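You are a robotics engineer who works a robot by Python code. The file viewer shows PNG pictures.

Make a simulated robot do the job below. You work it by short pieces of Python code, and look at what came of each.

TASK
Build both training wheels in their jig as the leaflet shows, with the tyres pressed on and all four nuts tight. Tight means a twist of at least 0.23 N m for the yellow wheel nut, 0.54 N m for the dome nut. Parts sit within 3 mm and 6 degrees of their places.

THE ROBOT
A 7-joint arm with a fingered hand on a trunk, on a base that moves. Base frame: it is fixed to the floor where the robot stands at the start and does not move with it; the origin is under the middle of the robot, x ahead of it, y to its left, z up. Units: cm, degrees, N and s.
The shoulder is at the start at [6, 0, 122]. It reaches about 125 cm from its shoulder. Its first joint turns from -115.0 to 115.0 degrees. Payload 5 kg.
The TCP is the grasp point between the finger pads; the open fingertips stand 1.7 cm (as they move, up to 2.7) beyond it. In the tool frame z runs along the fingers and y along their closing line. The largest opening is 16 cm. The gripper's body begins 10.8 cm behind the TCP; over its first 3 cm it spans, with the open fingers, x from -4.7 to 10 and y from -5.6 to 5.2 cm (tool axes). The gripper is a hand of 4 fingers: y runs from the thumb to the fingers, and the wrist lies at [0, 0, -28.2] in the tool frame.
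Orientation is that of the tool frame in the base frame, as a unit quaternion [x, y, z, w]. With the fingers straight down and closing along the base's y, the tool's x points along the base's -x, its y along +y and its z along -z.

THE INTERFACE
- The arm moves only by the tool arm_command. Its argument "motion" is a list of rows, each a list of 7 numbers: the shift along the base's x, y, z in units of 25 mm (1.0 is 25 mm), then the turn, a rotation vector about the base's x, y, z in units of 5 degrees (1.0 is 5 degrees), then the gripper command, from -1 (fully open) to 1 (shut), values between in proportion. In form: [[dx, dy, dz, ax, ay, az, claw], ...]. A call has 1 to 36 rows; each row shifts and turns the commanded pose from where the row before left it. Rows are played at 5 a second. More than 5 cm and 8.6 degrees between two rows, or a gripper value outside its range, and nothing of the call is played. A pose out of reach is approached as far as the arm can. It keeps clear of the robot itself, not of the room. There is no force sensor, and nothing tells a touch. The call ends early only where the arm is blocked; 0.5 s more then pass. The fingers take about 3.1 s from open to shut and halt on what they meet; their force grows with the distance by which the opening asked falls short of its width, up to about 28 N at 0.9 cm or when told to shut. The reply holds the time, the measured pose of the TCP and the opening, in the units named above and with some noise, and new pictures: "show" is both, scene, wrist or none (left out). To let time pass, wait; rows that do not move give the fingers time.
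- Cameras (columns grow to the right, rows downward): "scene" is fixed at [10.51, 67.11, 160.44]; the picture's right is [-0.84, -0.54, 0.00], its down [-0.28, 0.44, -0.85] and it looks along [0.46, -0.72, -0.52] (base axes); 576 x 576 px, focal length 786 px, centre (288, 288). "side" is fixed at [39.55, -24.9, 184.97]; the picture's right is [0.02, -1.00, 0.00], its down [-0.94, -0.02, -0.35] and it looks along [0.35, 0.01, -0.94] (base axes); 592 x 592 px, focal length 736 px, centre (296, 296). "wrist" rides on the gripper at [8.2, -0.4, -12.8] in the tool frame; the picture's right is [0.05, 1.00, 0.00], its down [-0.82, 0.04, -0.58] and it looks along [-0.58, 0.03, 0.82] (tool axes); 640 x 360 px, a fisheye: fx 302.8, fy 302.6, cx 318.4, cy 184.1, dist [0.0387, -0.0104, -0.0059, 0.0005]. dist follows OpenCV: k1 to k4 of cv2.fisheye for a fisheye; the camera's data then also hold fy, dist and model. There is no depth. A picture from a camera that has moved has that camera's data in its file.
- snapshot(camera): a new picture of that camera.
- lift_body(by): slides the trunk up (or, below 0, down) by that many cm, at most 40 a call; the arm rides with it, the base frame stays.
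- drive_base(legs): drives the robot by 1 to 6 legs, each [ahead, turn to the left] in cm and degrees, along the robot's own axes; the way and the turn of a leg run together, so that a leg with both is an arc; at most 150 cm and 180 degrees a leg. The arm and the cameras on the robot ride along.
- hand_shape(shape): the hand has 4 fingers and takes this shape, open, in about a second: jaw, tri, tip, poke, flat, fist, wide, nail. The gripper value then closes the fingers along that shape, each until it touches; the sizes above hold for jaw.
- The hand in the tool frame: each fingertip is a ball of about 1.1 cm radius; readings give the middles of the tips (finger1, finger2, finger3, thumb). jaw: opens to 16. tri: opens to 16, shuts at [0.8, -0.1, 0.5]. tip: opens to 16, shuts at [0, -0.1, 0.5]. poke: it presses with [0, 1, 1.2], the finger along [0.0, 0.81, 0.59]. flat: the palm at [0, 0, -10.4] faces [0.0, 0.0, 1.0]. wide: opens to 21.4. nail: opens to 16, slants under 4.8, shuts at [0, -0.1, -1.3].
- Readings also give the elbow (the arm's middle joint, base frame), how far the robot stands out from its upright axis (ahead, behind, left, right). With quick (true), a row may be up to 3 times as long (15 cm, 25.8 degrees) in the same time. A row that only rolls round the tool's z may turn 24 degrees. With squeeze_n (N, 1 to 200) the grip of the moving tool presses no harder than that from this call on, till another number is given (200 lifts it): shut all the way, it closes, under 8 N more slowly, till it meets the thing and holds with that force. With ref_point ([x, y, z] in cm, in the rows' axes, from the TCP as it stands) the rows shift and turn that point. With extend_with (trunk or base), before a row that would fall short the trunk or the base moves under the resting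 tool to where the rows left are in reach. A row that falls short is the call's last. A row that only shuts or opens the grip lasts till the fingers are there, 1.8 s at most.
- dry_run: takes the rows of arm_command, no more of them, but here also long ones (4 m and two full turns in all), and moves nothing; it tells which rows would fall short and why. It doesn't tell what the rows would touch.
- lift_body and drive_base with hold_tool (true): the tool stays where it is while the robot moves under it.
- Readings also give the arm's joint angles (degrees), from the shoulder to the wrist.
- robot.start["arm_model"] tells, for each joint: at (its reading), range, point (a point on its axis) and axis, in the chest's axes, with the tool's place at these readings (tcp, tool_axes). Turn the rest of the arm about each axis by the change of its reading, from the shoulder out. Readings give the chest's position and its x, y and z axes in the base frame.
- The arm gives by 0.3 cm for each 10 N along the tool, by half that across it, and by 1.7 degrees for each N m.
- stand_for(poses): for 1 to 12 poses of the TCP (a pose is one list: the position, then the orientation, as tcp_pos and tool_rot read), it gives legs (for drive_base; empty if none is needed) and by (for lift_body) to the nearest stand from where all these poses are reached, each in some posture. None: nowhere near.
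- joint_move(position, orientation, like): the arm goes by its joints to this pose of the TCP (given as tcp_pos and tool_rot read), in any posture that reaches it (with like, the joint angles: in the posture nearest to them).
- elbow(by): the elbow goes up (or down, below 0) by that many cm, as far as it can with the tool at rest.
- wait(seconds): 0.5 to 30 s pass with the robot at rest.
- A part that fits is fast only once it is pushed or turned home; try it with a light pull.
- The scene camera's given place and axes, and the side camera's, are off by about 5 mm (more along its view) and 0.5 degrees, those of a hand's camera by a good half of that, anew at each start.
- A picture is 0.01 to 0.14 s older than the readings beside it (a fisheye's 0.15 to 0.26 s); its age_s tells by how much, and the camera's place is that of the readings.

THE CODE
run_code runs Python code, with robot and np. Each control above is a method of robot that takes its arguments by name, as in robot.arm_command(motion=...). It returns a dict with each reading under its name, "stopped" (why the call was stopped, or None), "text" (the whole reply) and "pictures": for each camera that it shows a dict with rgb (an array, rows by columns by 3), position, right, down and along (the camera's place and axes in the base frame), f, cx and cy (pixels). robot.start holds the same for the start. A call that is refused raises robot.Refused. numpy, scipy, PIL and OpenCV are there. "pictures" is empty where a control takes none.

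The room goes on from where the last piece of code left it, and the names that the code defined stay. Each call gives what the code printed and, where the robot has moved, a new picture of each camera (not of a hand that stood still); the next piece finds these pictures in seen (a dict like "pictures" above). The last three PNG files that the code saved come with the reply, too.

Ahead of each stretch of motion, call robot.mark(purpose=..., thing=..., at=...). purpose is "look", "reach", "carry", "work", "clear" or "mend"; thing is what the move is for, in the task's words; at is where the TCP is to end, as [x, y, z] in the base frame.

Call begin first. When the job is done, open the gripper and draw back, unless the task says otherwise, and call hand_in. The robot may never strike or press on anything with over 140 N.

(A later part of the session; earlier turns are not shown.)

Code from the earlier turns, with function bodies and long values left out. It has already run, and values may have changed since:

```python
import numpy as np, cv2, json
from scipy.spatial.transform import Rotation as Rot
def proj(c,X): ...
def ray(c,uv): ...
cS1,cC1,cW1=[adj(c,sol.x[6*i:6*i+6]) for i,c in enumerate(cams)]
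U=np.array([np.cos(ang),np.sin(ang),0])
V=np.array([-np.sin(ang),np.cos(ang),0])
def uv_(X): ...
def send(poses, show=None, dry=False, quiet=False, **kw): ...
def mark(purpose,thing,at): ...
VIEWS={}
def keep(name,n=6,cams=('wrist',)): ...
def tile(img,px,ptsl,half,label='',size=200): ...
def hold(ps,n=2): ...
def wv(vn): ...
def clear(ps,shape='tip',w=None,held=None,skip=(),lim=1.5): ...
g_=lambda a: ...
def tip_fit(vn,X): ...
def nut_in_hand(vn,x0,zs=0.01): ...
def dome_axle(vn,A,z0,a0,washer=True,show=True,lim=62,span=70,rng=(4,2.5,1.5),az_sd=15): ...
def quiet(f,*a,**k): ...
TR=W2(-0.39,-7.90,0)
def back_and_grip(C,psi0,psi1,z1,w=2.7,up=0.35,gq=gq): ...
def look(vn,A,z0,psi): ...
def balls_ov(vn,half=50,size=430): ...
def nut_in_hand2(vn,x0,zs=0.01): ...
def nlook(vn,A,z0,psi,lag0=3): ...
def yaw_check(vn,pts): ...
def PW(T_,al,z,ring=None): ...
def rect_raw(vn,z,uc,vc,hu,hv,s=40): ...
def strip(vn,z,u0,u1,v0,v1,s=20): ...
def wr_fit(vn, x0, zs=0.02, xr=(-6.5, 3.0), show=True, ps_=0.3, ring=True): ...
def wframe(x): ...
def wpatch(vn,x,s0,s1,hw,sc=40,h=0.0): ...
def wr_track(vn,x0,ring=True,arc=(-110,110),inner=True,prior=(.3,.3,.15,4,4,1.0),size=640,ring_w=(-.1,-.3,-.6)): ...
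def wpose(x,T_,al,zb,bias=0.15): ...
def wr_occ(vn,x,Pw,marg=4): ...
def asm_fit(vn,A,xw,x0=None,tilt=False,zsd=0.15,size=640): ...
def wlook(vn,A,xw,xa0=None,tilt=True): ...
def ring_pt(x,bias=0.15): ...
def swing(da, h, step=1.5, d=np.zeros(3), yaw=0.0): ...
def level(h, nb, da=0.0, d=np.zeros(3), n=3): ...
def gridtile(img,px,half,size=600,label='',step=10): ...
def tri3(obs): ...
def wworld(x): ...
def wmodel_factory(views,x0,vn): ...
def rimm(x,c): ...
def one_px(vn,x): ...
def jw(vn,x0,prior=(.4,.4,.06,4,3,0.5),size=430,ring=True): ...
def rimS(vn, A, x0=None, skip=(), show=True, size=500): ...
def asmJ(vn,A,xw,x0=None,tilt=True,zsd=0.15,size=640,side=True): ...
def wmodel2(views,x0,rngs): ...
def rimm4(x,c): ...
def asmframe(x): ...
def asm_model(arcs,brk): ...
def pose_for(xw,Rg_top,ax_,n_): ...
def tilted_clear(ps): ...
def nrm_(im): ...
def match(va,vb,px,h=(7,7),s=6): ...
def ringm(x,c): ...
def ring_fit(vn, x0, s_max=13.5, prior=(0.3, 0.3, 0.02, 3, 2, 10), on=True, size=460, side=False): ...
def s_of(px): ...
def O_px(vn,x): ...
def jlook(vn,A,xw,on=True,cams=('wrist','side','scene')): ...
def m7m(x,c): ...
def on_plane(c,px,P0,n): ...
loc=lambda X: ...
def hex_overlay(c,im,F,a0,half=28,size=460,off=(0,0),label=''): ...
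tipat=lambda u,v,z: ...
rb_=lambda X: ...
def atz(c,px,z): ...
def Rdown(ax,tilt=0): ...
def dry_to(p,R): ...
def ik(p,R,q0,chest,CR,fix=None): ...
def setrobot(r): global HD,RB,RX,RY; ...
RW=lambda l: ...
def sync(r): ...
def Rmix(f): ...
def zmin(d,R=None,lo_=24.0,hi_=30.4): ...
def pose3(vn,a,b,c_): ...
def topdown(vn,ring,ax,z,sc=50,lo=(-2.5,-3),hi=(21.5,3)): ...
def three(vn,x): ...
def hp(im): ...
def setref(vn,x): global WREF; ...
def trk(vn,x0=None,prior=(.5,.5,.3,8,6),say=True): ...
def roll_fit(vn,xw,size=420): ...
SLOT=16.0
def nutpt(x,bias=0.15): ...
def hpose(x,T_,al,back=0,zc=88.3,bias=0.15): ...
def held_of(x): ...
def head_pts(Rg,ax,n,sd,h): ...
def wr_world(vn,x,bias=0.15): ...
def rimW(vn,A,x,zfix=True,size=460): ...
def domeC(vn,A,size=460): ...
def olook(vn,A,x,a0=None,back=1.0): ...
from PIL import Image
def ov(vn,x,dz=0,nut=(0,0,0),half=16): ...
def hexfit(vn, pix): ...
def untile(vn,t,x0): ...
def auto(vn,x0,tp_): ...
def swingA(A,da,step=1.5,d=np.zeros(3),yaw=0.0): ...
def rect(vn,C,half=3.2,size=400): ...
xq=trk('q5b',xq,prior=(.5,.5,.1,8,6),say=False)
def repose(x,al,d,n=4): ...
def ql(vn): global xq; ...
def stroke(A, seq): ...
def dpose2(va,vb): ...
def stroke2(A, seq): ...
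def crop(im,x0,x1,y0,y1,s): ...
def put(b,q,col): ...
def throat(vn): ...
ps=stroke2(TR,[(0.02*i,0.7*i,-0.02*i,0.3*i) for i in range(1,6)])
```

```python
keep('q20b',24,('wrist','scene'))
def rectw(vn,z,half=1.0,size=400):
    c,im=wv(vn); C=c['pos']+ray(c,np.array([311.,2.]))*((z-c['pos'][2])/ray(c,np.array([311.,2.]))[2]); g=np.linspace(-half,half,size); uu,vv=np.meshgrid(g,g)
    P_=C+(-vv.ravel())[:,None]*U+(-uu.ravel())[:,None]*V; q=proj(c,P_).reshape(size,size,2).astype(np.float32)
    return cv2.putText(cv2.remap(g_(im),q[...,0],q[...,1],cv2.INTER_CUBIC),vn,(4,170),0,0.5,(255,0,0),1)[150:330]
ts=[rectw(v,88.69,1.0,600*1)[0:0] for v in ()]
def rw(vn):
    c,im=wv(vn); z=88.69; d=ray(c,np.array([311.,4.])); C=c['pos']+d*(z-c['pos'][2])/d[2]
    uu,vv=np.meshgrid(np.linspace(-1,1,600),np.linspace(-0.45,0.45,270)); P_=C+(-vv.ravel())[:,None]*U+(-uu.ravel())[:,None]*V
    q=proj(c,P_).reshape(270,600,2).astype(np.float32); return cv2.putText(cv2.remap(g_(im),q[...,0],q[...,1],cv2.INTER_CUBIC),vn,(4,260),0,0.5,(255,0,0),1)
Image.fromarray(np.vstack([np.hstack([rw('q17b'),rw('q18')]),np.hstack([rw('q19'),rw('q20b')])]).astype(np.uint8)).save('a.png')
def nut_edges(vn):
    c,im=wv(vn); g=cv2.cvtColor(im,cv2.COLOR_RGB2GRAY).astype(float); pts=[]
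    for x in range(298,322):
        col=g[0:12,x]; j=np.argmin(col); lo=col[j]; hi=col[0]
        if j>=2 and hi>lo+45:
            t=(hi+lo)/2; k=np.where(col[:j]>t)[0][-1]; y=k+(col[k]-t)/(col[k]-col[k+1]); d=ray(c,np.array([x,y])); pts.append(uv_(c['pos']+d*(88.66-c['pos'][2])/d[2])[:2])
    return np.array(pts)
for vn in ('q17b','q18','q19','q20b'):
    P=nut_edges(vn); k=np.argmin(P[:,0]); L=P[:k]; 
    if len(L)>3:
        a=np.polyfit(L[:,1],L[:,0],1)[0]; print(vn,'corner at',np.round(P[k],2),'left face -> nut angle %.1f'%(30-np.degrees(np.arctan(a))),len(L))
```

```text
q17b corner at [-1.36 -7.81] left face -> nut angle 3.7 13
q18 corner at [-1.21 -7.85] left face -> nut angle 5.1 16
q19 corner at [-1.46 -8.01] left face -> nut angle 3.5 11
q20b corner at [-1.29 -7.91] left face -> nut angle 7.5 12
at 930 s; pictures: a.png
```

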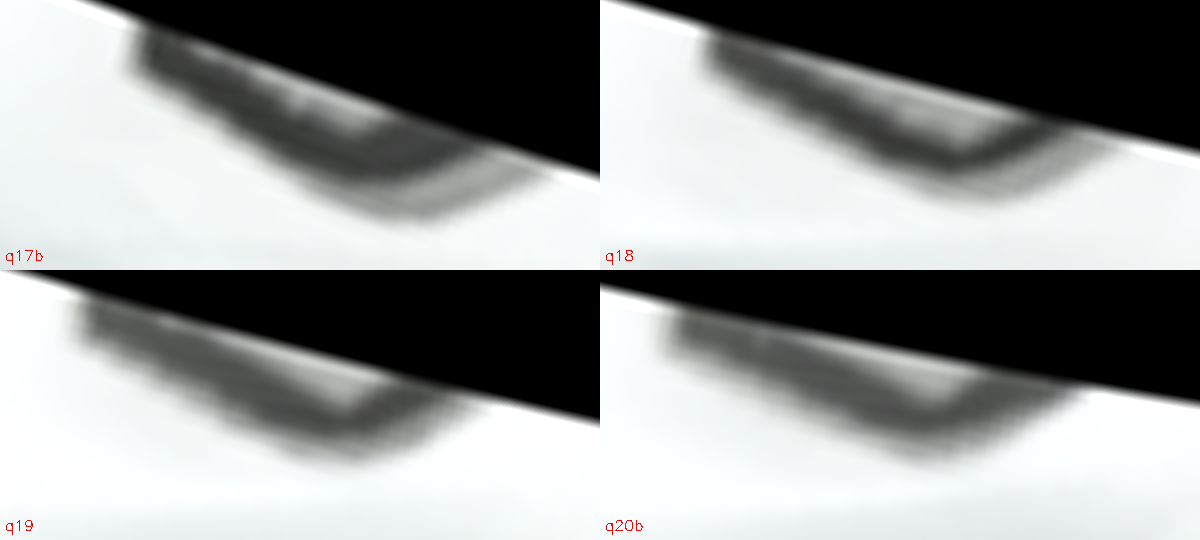

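```python
xq[5]=2.5
ps=stroke2(TR,[(0,0.8*i,-0.02*i,0.15*i) for i in range(1,6)])
r=send(hold(ps,3),show='wrist')
def ql2(vn,prev):
    t_=ql(vn); P=nut_edges(vn)
    if len(P)>4:
        k=np.argmin(P[:,0]); L=P[:k]
        if len(L)>3: print('  nut angle %.1f'%(30-np.degrees(np.arctan(np.polyfit(L[:,1],L[:,0],1)[0]))),len(L))
    Image.fromarray(np.vstack([throat(prev),throat(vn)]).astype(np.uint8)).save('a.png')
ql2('q21','q20b')
```

```text
t 931.6 stop None bench [-9.45 -7.12 88.17] err [-0.18  0.16  0.01] rerr [-0.07  0.12 -0.13] w 0.48 q [14.2, 35.1, -7.6, 133.4, -11.0, 9.3, 79.9] elbow [-18.97   5.72 160.35]
q21 wrench [-9.67, -0.3, -0.33, -0.83, -3.25, 2.5] n 5 cc [0.93, 0.76, 0.73, 0.96, 0.98] res 0.28
  alpha 171.5 hand 170.4 rim [-0.36 -7.85] slot [-0.49 -7.73 88.87] rim ahead 0.11 left -0.14 twist -0.13 -0.02 arm err [-0.18 -0.16 -0.02] [ 0.04 -0.06  0.14] w 0.48
  roll 1.4 [[-0.01, 1.23, -1.09], [0.06, -2.01, -1.2]]
  nut angle 11.3 13
at 932 s; pictures: scene, wrist, side, b.png, a.png
```

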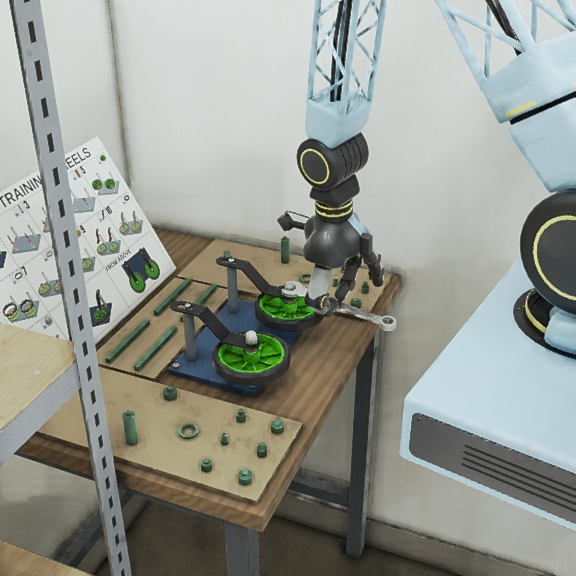

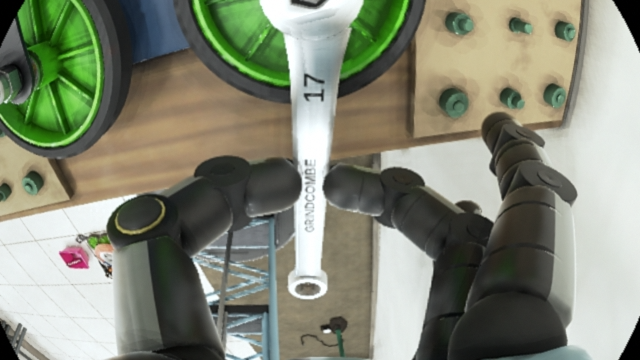

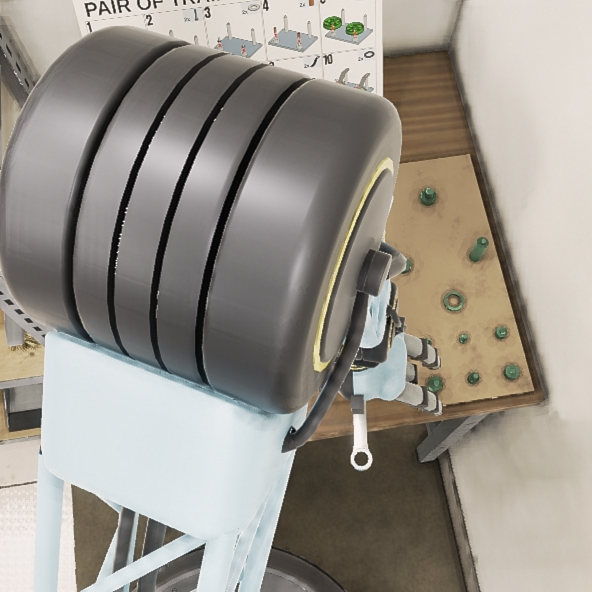

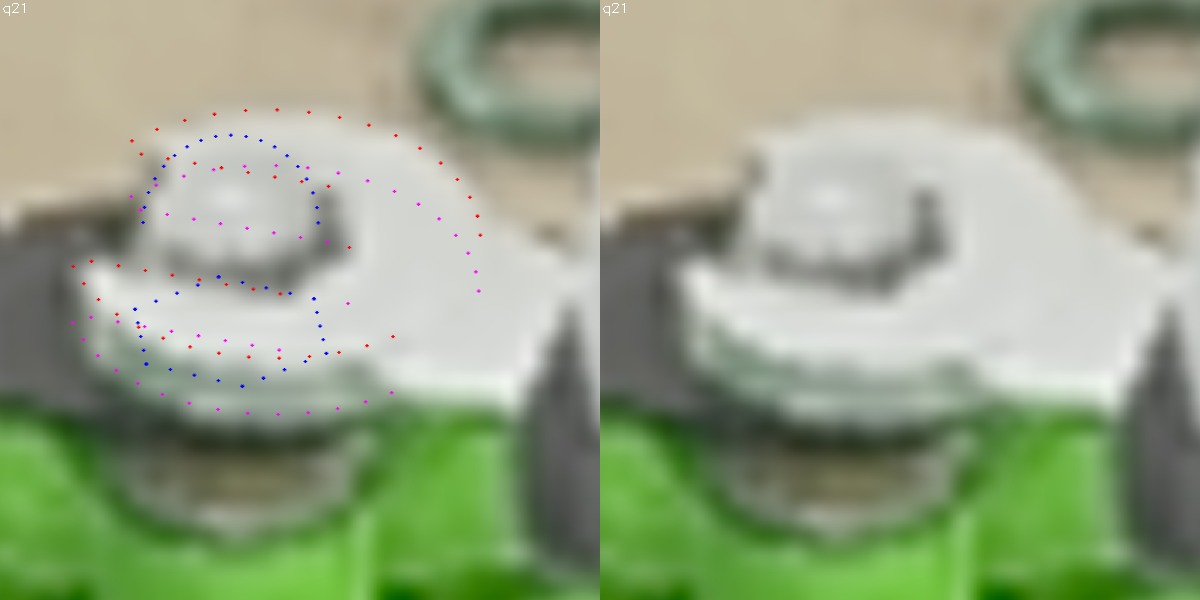

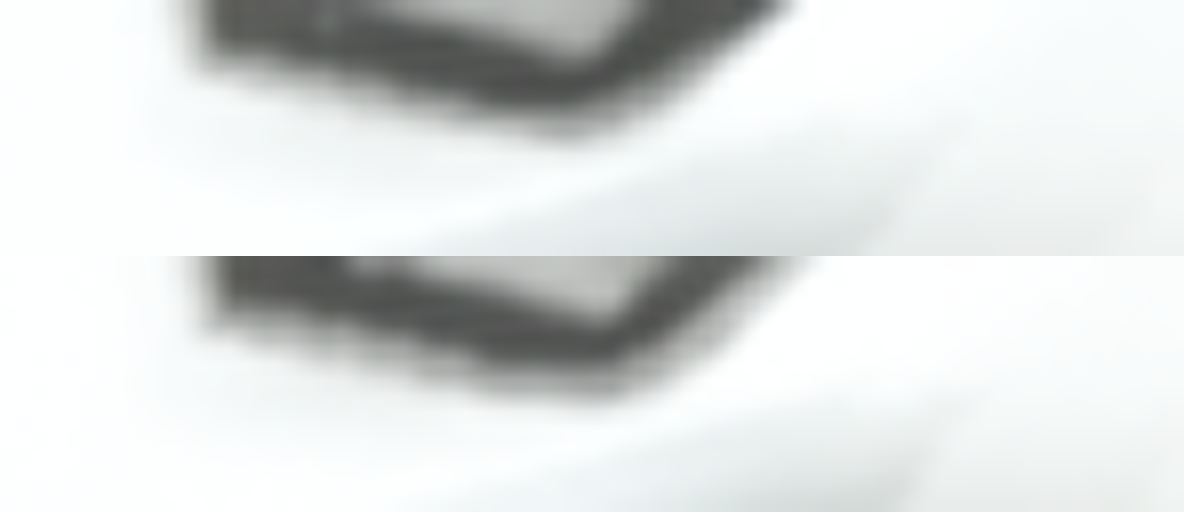

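```python
xq[5]=1.8
ps=stroke2(TR,[(0,0.8*i,0,0) for i in range(1,6)])
print(clear(ps,'nail',0.5,None,()))
r=send(hold(ps,3),show='wrist')
ql2('q22','q21')
```

```text
[]
t 933.3 stop None bench [-9.43 -7.72 88.21] err [-0.14  0.19  0.04] rerr [ 0.1   0.14 -0.3 ] w 0.47 q [16.1, 35.0, -6.4, 133.2, -12.8, 9.1, 76.9] elbow [-19.17   4.94 160.22]
q22 wrench [-9.66, -0.31, -0.33, -0.71, -3.13, 1.8] n 5 cc [0.93, 0.74, 0.7, 0.97, 0.99] res 0.13
  alpha 175.2 hand 174.4 rim [-0.29 -7.86] slot [-0.44 -7.75 88.88] rim ahead 0.12 left -0.13 twist -0.30 -0.34 arm err [-0.12 -0.19 -0.06] [ 0.11 -0.04 -0.05] w 0.47
  roll 1.9 [[0.0, 1.23, -1.04], [0.06, -2.01, -1.2]]
  nut angle 12.1 11
at 933 s; pictures: scene, wrist, side, b.png, a.png
```

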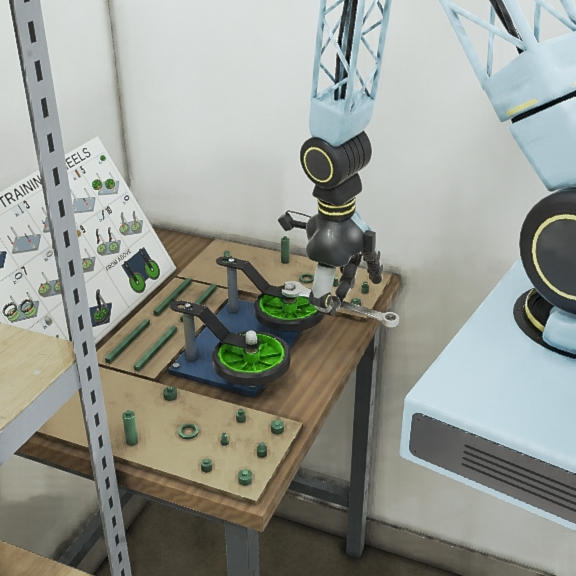

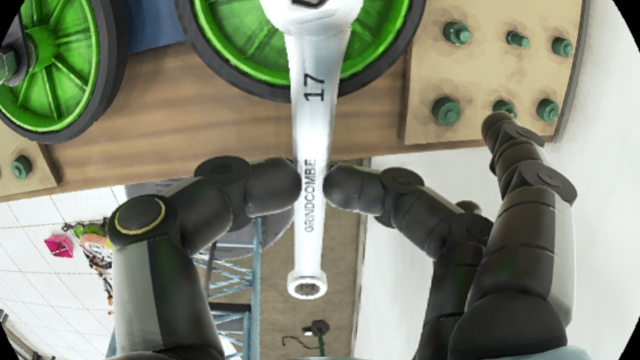

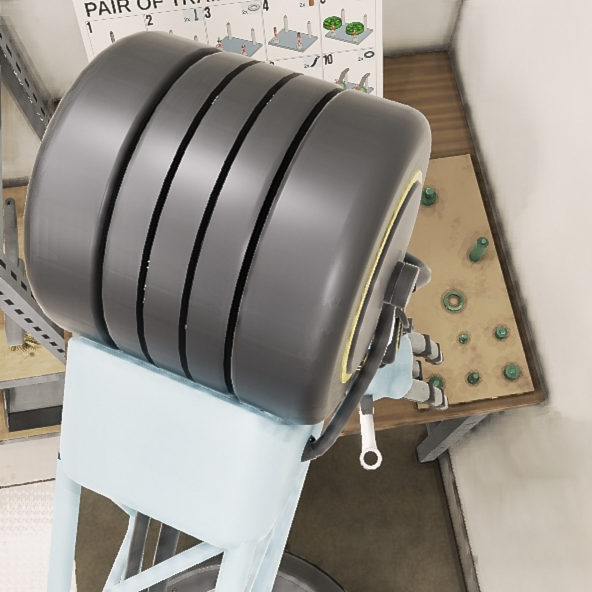

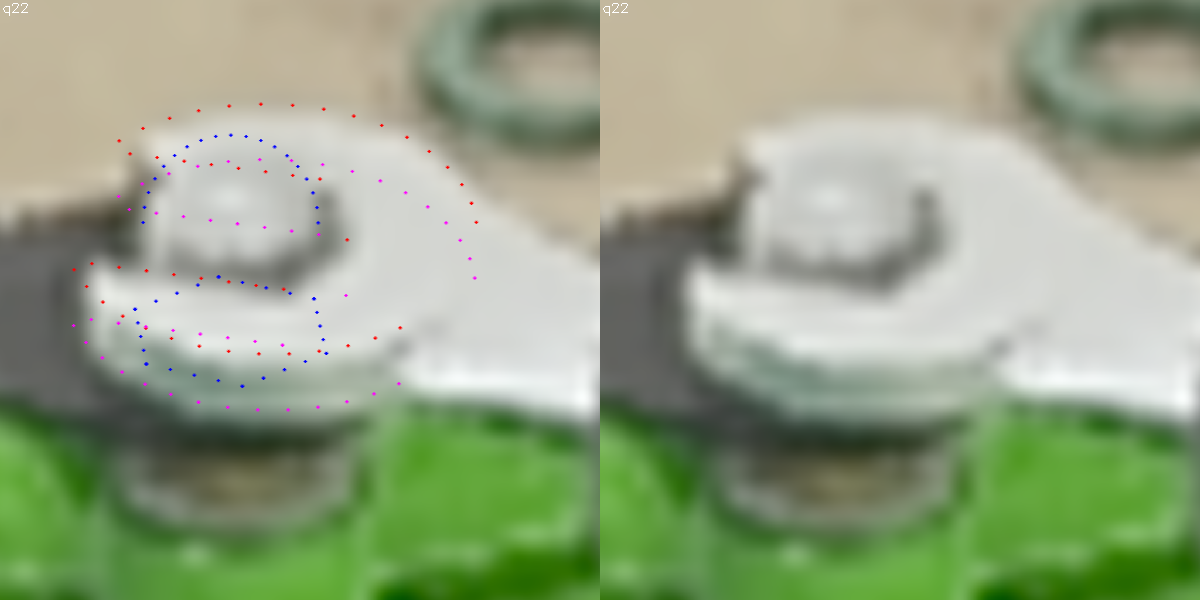

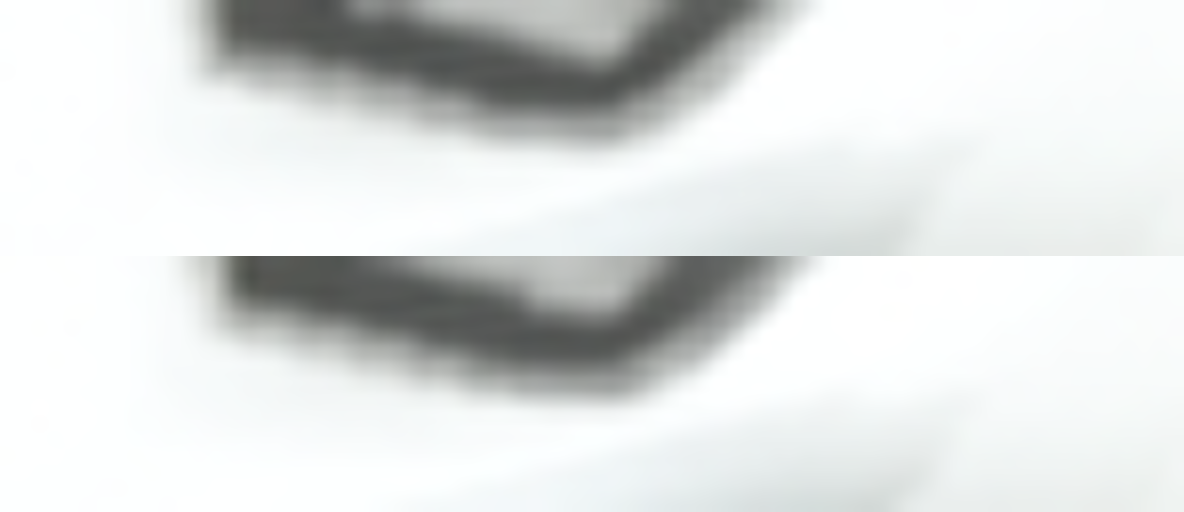

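```python
mark('work','right dome nut',stroke2(TR,[(0,-48,0,0)])[0][0])
ps=stroke2(TR,[(0,-a,0.05*min(1,a/6),0) for a in (1,2.5,4.5,6.5,8.5,10.5,12.5,14.5,16.5,18,19)])
print(clear(ps,'nail',0.5,None,()))
r=send(hold(ps,3),show='wrist')
ql2('q23','q22')
```

```text
[]
t 936.2 stop None bench [-8.95 -5.01 88.16] err [-0.1  -0.01 -0.05] rerr [ 0.02 -0.18  0.38] w 0.47 q [8.8, 35.2, -10.4, 133.4, -2.7, 11.0, 89.3] elbow [-17.51   8.54 160.  ]
q23 wrench [-9.67, -0.31, -0.3, -1.68, -2.58, 1.8] n 5 cc [0.87, 0.82, 0.88, 0.98, 0.99] res 0.11
  alpha 157.8 hand 155.4 rim [-0.29 -7.91] slot [-0.38 -7.73 88.75] rim ahead 0.12 left -0.17 twist 0.38 0.37 arm err [-0.1   0.03  0.05] [0.06 0.02 0.01] w 0.47
  roll 2.0 [[0.08, 1.29, -1.16], [0.06, -2.01, -1.2]]
  nut angle -1.4 13
at 936 s; pictures: scene, wrist, side, b.png, a.png
```

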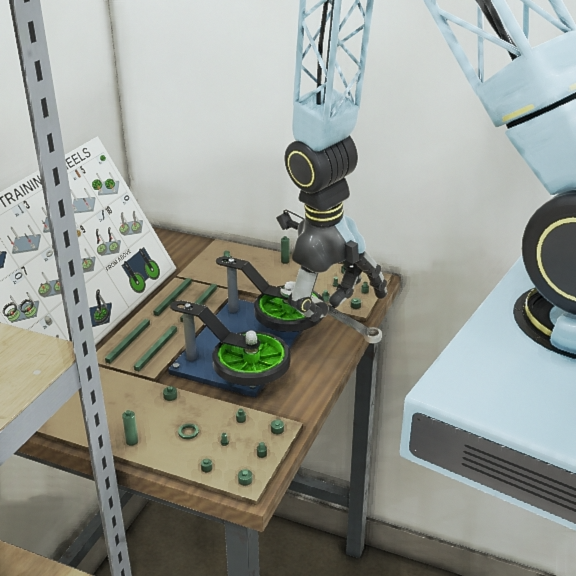

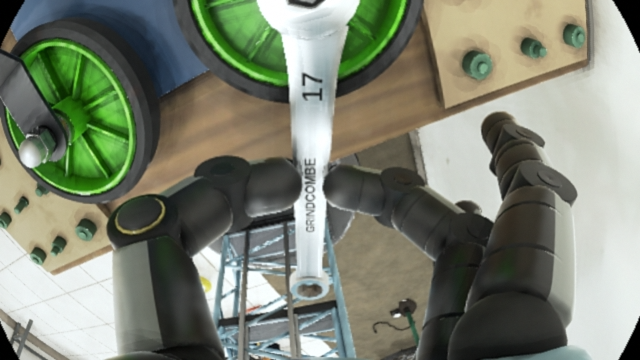

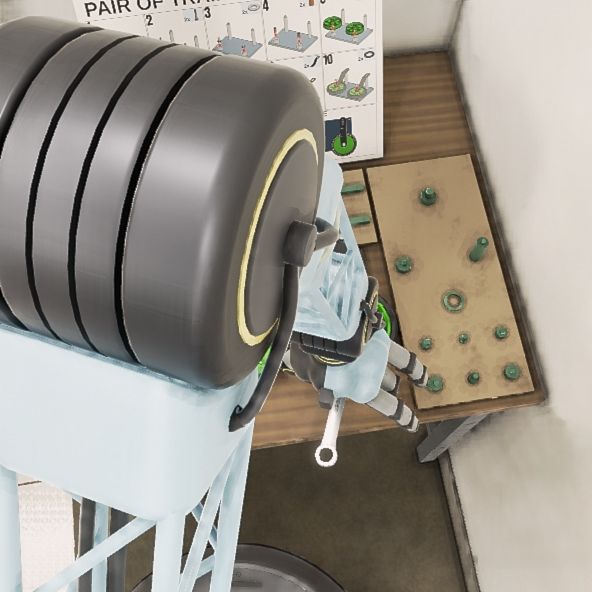

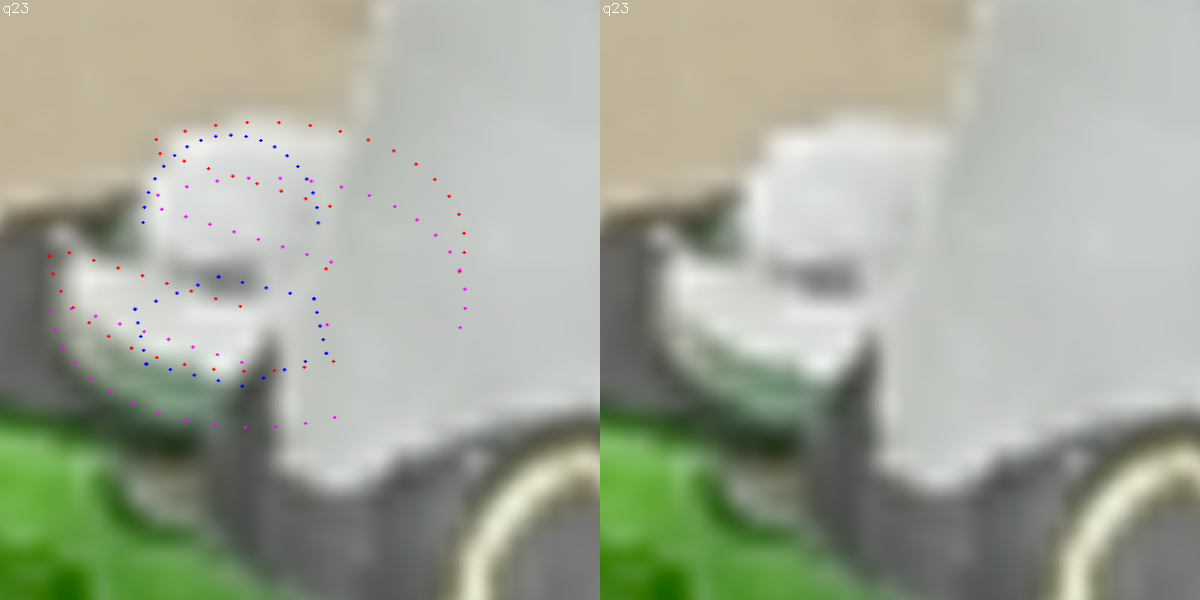

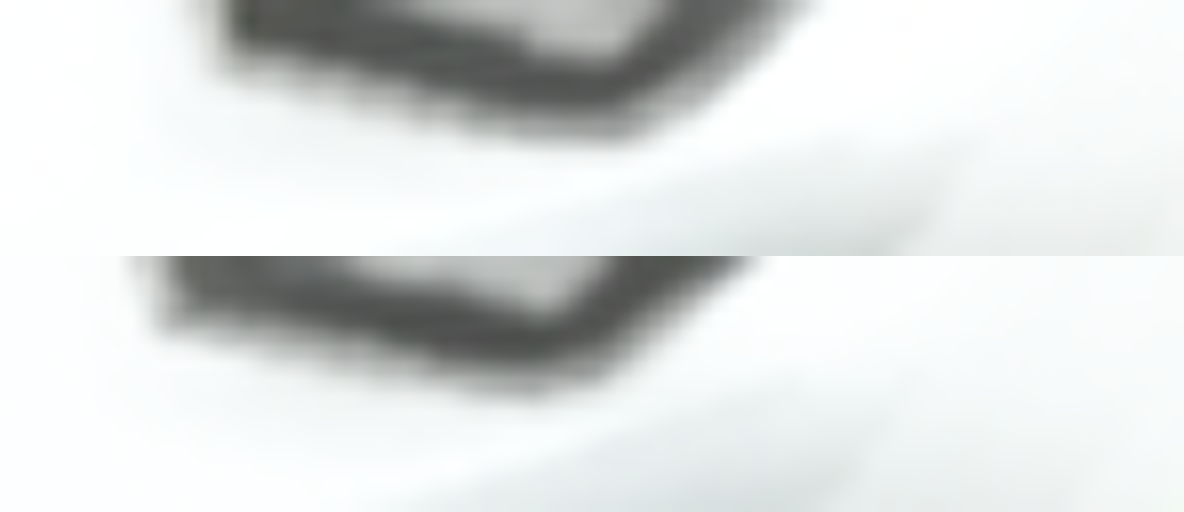

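```python
prev='q23'
for vn in ('q24','q25'):
    ps=stroke2(TR,[(0,-a,0,0) for a in (1.5,3,4.5,6)])
    assert not [c for c in clear(ps,'nail',0.5,None,()) if c[0][0]<0.4]
    r=send(hold(ps,3),show='wrist')
    ql2(vn,prev); prev=vn
    if abs(xq[3])>5 or r['width']<0.25: break
Image.fromarray(np.vstack([throat(v) for v in ('q23','q24','q25') if v in VIEWS]).astype(np.uint8)).save('a.png')
```

```text
t 937.7 stop None bench [-8.66 -4.14 88.35] err [-0.16 -0.02  0.14] rerr [-0.08  0.08  0.22] w 0.47 q [6.4, 35.4, -11.7, 133.0, 0.5, 12.4, 93.5] elbow [-17.17   9.69 159.98]
q24 wrench [-9.66, -0.3, -0.33, -2.09, -2.75, 1.8] n 5 cc [0.77, 0.82, 0.89, 0.98, 0.99] res 0.22
  alpha 152.1 hand 149.4 rim [-0.34 -7.93] slot [-0.4  -7.72 88.95] rim ahead 0.10 left -0.19 twist 0.22 0.31 arm err [-0.15  0.09 -0.13] [ 0.04 -0.   -0.13] w 0.47
  roll 2.5 [[0.08, 1.29, -1.16], [0.06, -2.01, -1.2]]
  nut angle -7.4 14
t 939.2 stop None bench [-8.31 -3.36 88.43] err [-0.24 -0.08  0.22] rerr [0.21 0.04 0.59] w 0.47 q [5.5, 35.4, -11.7, 132.5, 2.0, 13.6, 98.5] elbow [-17.06   9.99 159.99]
q25 wrench [-9.66, -0.29, -0.31, -2.47, -2.42, 1.8] n 5 cc [0.58, 0.77, 0.92, 0.98, 0.99] res 0.10
  alpha 146.8 hand 143.4 rim [-0.37 -7.91] slot [-0.42 -7.69 88.95] rim ahead 0.11 left -0.20 twist 0.59 0.57 arm err [-0.18  0.2  -0.2 ] [-0.04  0.1  -0.05] w 0.47
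  roll 1.9 [[0.08, 1.29, -1.16], [0.06, -2.01, -1.2]]
  nut angle -13.4 12
at 939 s; pictures: scene, wrist, side, b.png, a.png
```

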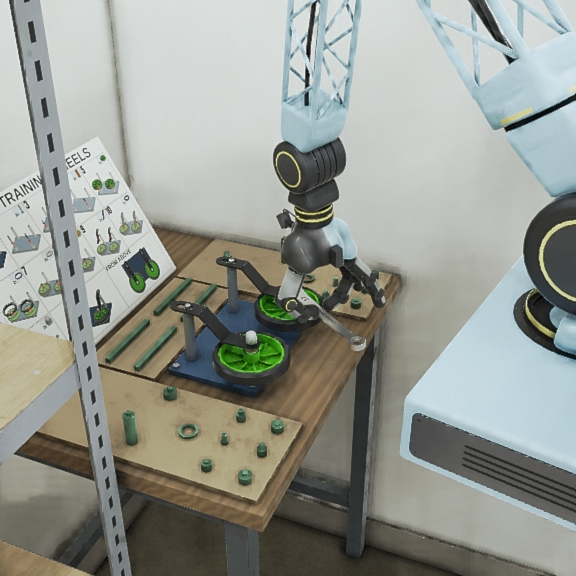

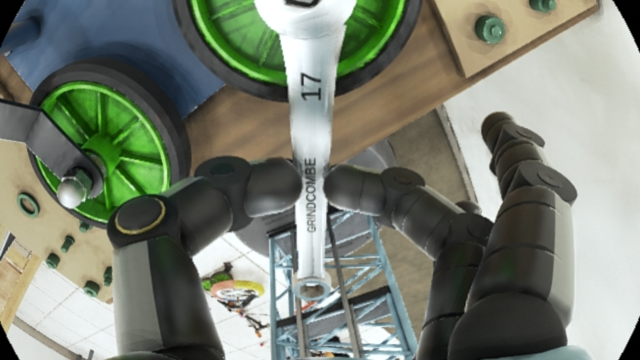

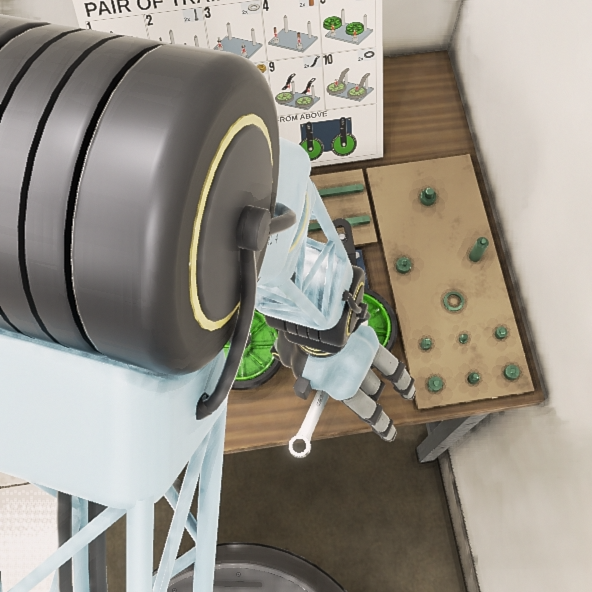

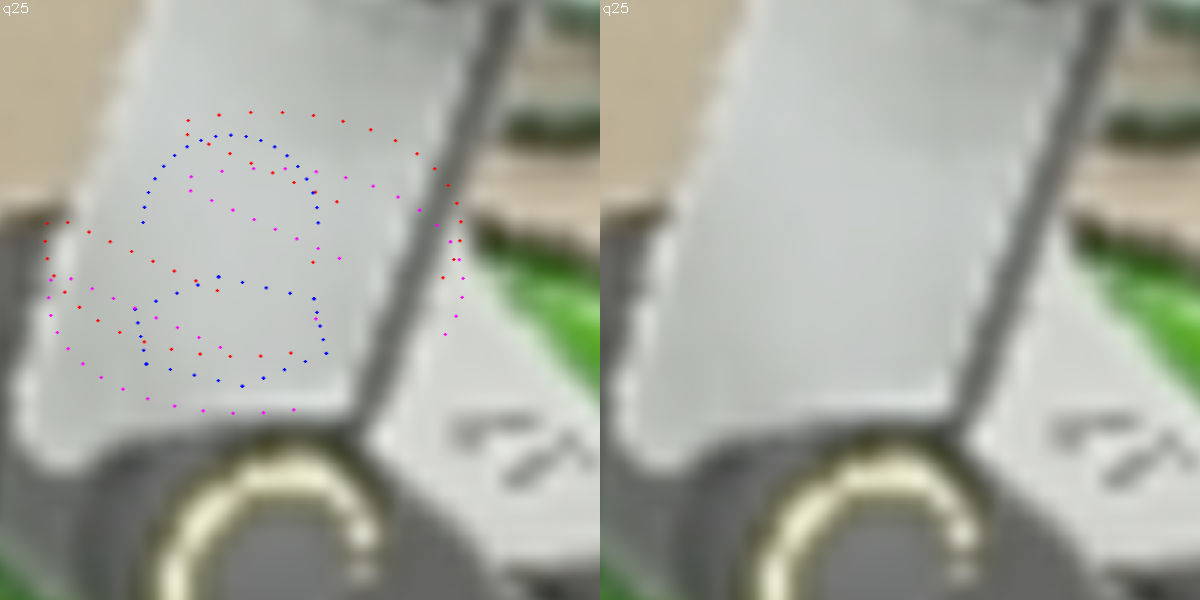

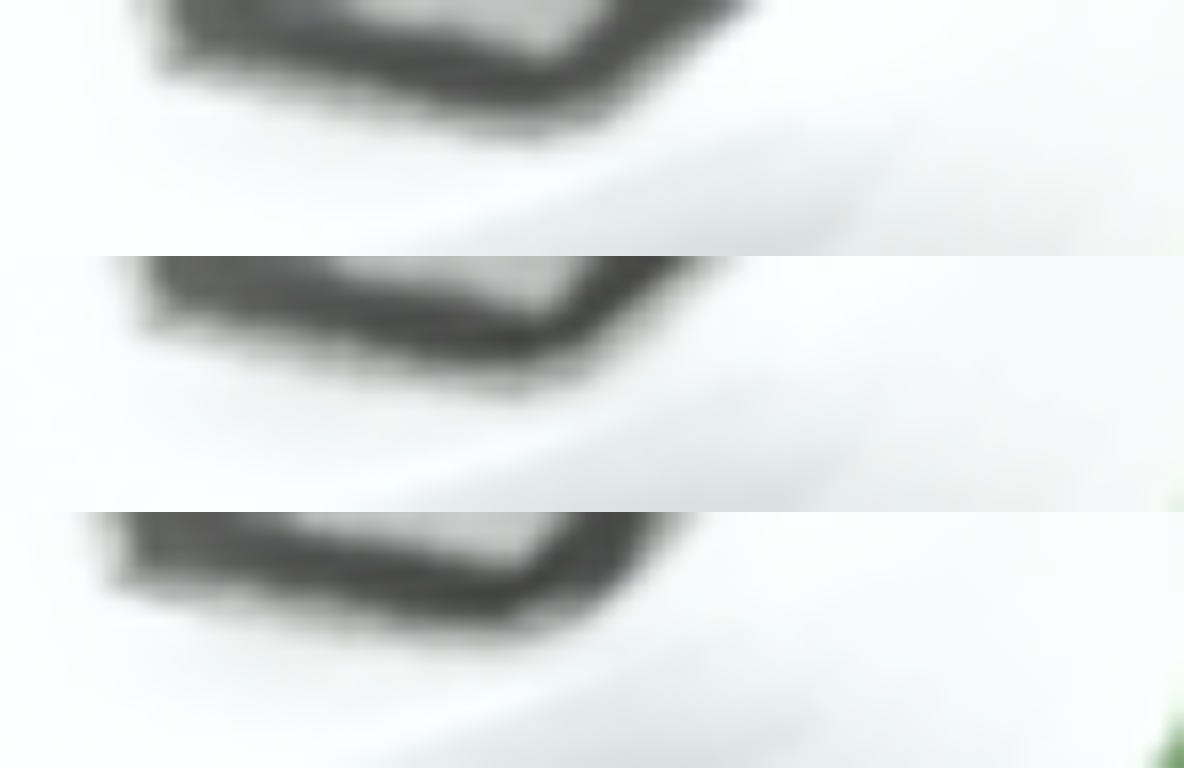

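```python
def tight_step(vn,prev,da=5.0,d=np.zeros(3),yaw=0.0):
    ps=stroke2(TR,[(0,-da*f,0,0) for f in (0.25,0.5,0.75,1)])
    ps=[(p+d*(i+1)/4,Rot.from_euler('z',yaw*(i+1)/4,degrees=True)*R,g) for i,(p,R,g) in enumerate(ps)]
    cl=clear(ps,'nail',0.5,None,()); assert not [c for c in cl if c[0][0]<0.4],cl
    r=send(hold(ps,3),show='wrist',quiet=True); ql2(vn,prev); return r
prev='q25'
for vn in ('q26','q27'):
    r=tight_step(vn,prev); prev=vn
    if abs(xq[3])>5.5 or r['width']<0.25: break
Image.fromarray(np.vstack([throat(v) for v in ('q25','q26','q27') if v in VIEWS]).astype(np.uint8)).save('a.png')
```

```text
q26 wrench [-9.65, -0.26, -0.33, -3.03, -3.65, 1.8] n 5 cc [0.68, 0.74, 0.94, 0.98, 0.99] res 0.18
  alpha 142.4 hand 138.4 rim [-0.47 -7.87] slot [-0.48 -7.58 88.85] rim ahead 0.12 left -0.27 twist 0.49 0.45 arm err [-0.31  0.2   0.07] [0.05 0.17 0.  ] w 0.48
  roll 1.1 [[0.08, 1.29, -1.16], [-0.02, -1.87, -1.19]]
  nut angle -12.3 14
q27 wrench [-9.66, -0.23, -0.33, -3.58, -4.18, 1.8] n 5 cc [0.73, 0.69, 0.9, 0.98, 0.99] res 0.48
  alpha 138.3 hand 133.4 rim [-0.37 -7.95] slot [-0.36 -7.62 88.98] rim ahead 0.13 left -0.31 twist 0.82 0.76 arm err [-0.19  0.29  0.  ] [-0.04  0.15  0.18] w 0.48
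  roll 1.3 [[0.08, 1.29, -1.16], [-0.02, -1.87, -1.19]]
  nut angle -14.3 13
at 942 s; pictures: scene, wrist, side, b.png, a.png
```

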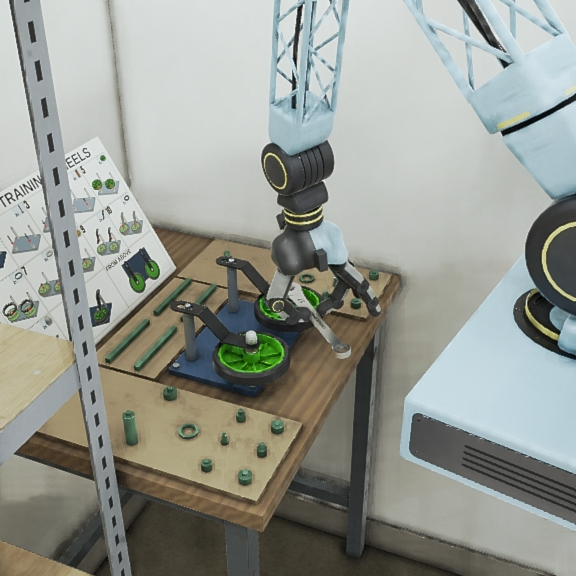

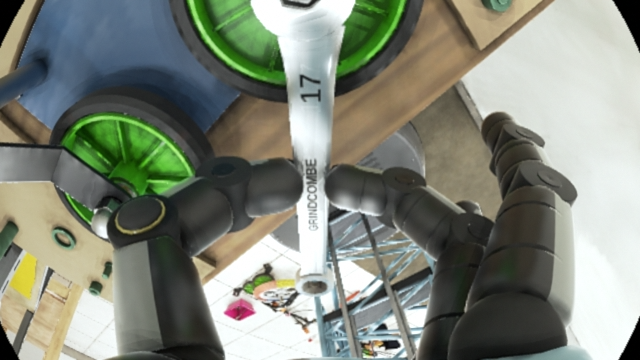

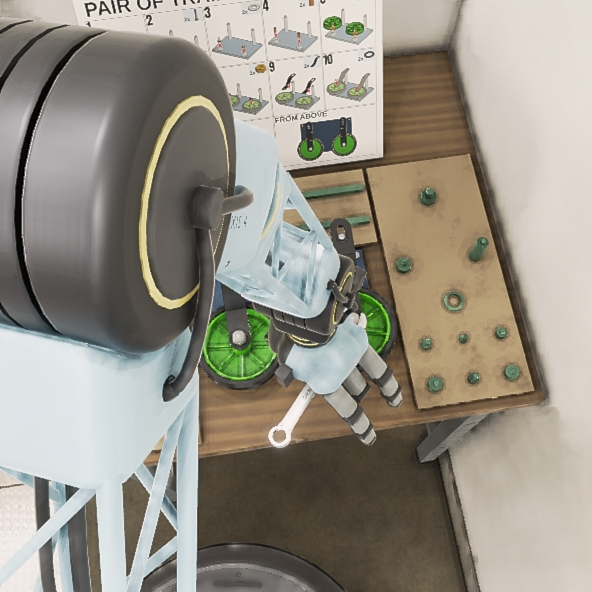

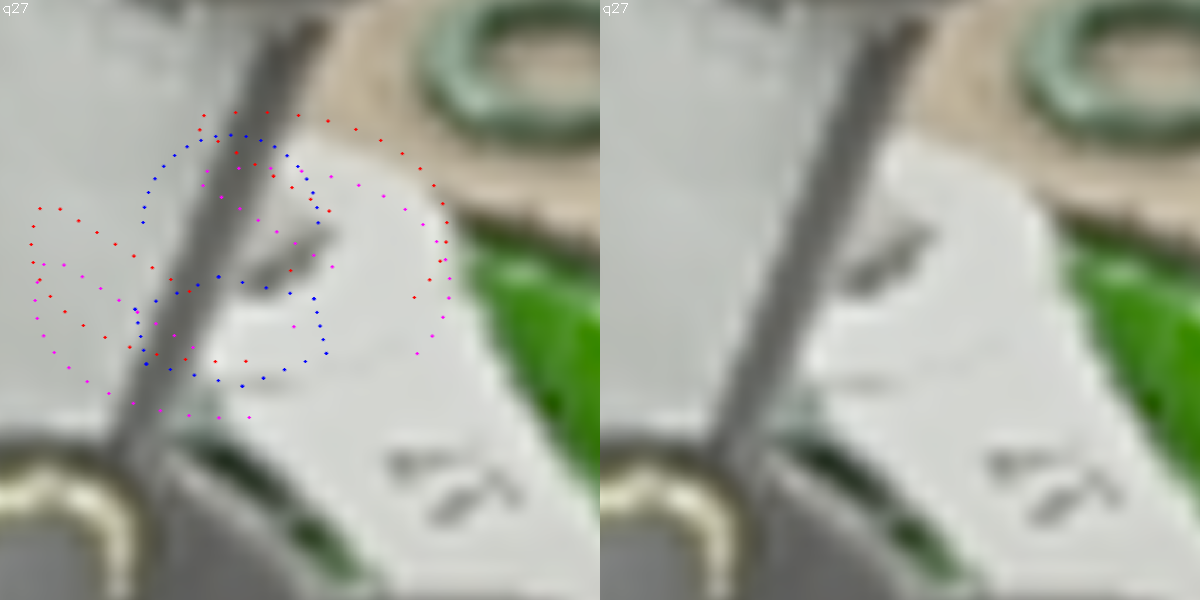

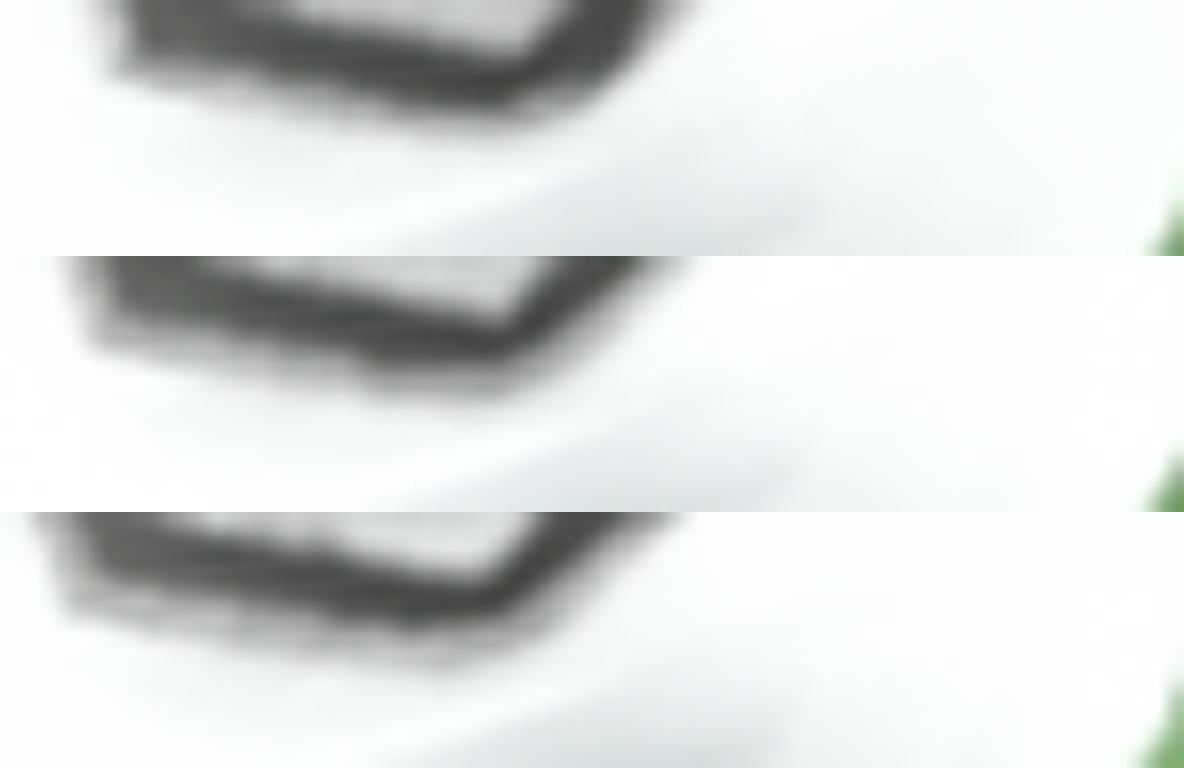

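```python
keep('q27b',24,('wrist','scene','side'))
def rw2(vn,x=None):
    x=trk(vn,xq if x is None else x,prior=(.5,.5,.1,8,6),say=False); x=trk(vn,x,prior=(.5,.5,.1,8,6),say=False); X_=np.r_[x[:2],x[2]-0.12,x[3:]]
    Rg,ax,n,sd=wr_world(vn,X_,0); c,im=wv(vn); s_=Rot.from_euler('z',SLOT,degrees=True).apply(ax*[1,1,0]); s_/=np.linalg.norm(s_); l_=np.cross([0,0,1.],s_)
    N_=Rg+18.62*ax-0.38*sd; k=(88.69-c['pos'][2])/(N_[2]-c['pos'][2]); C=N_*[1,1,0]+[0,0,88.69]-0.8*s_
    uu,vv=np.meshgrid(np.linspace(-1.1,1.1,600),np.linspace(-0.55,0.55,300)); P_=C-np.outer(vv.ravel(),s_)-np.outer(uu.ravel(),l_)
    q=proj(c,P_).reshape(300,600,2).astype(np.float32); o=cv2.remap(g_(im),q[...,0],q[...,1],cv2.INTER_CUBIC)
    cv2.line(o,(300,0),(300,300),(255,0,0),1); return cv2.putText(o,vn+' slot %.1f'%np.degrees(np.arctan2(s_@V,s_@U)),(4,290),0,0.5,(255,0,0),1)
vs=['q18','q20b','q22','q23','q24','q25','q26','q27b']
T=[rw2(v,np.r_[xq[:3],-2,-3,2]) for v in vs]
Image.fromarray(np.vstack([np.hstack(T[i:i+2]) for i in (0,2,4,6)]).astype(np.uint8)).save('a.png')
q=proj(cC1,TR+[0,0,88]-4*U+3*V)
Image.fromarray(tile(g_(VIEWS['q27b']['scene']['rgb']),q,[],50,'q27b',900).astype(np.uint8)).save('b.png')
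cum=np.zeros(6)
for a,b in zip(['q22','q23','q24','q25','q26'],['q23','q24','q25','q26','q27b']): cum+=dpose2(a,b); print('     cum',np.round(cum,2))
```

```text
q22 q23 n 50 med 1.45 excess uvz [ 0.09 -0.03 -0.01] rot [-0.5   0.64  0.77] sd [0.02 0.03 0.02 0.15 0.16 0.07]
     cum [ 0.09 -0.03 -0.01 -0.5   0.64  0.77]
q23 q24 n 104 med 0.35 excess uvz [-0.01 -0.    0.05] rot [-0.01  0.25  0.01] sd [0.01 0.01 0.01 0.03 0.08 0.02]
     cum [ 0.08 -0.03  0.04 -0.5   0.89  0.78]
q24 q25 n 119 med 0.36 excess uvz [-0.01 -0.03  0.06] rot [0.27 0.06 0.26] sd [0.01 0.01 0.01 0.03 0.07 0.02]
     cum [ 0.06 -0.06  0.1  -0.24  0.95  1.04]
q25 q26 n 109 med 0.40 excess uvz [ 0.04  0.08 -0.07] rot [-0.02  0.63 -0.05] sd [0.01 0.01 0.01 0.03 0.08 0.02]
     cum [ 0.11  0.02  0.03 -0.26  1.58  1.  ]
q26 q27b n 109 med 0.39 excess uvz [-0.02  0.01 -0.05] rot [-0.03  0.52  0.43] sd [0.01 0.01 0.01 0.03 0.06 0.02]
     cum [ 0.09  0.04 -0.02 -0.29  2.1   1.42]
at 942 s; pictures: a.png, b.png
```

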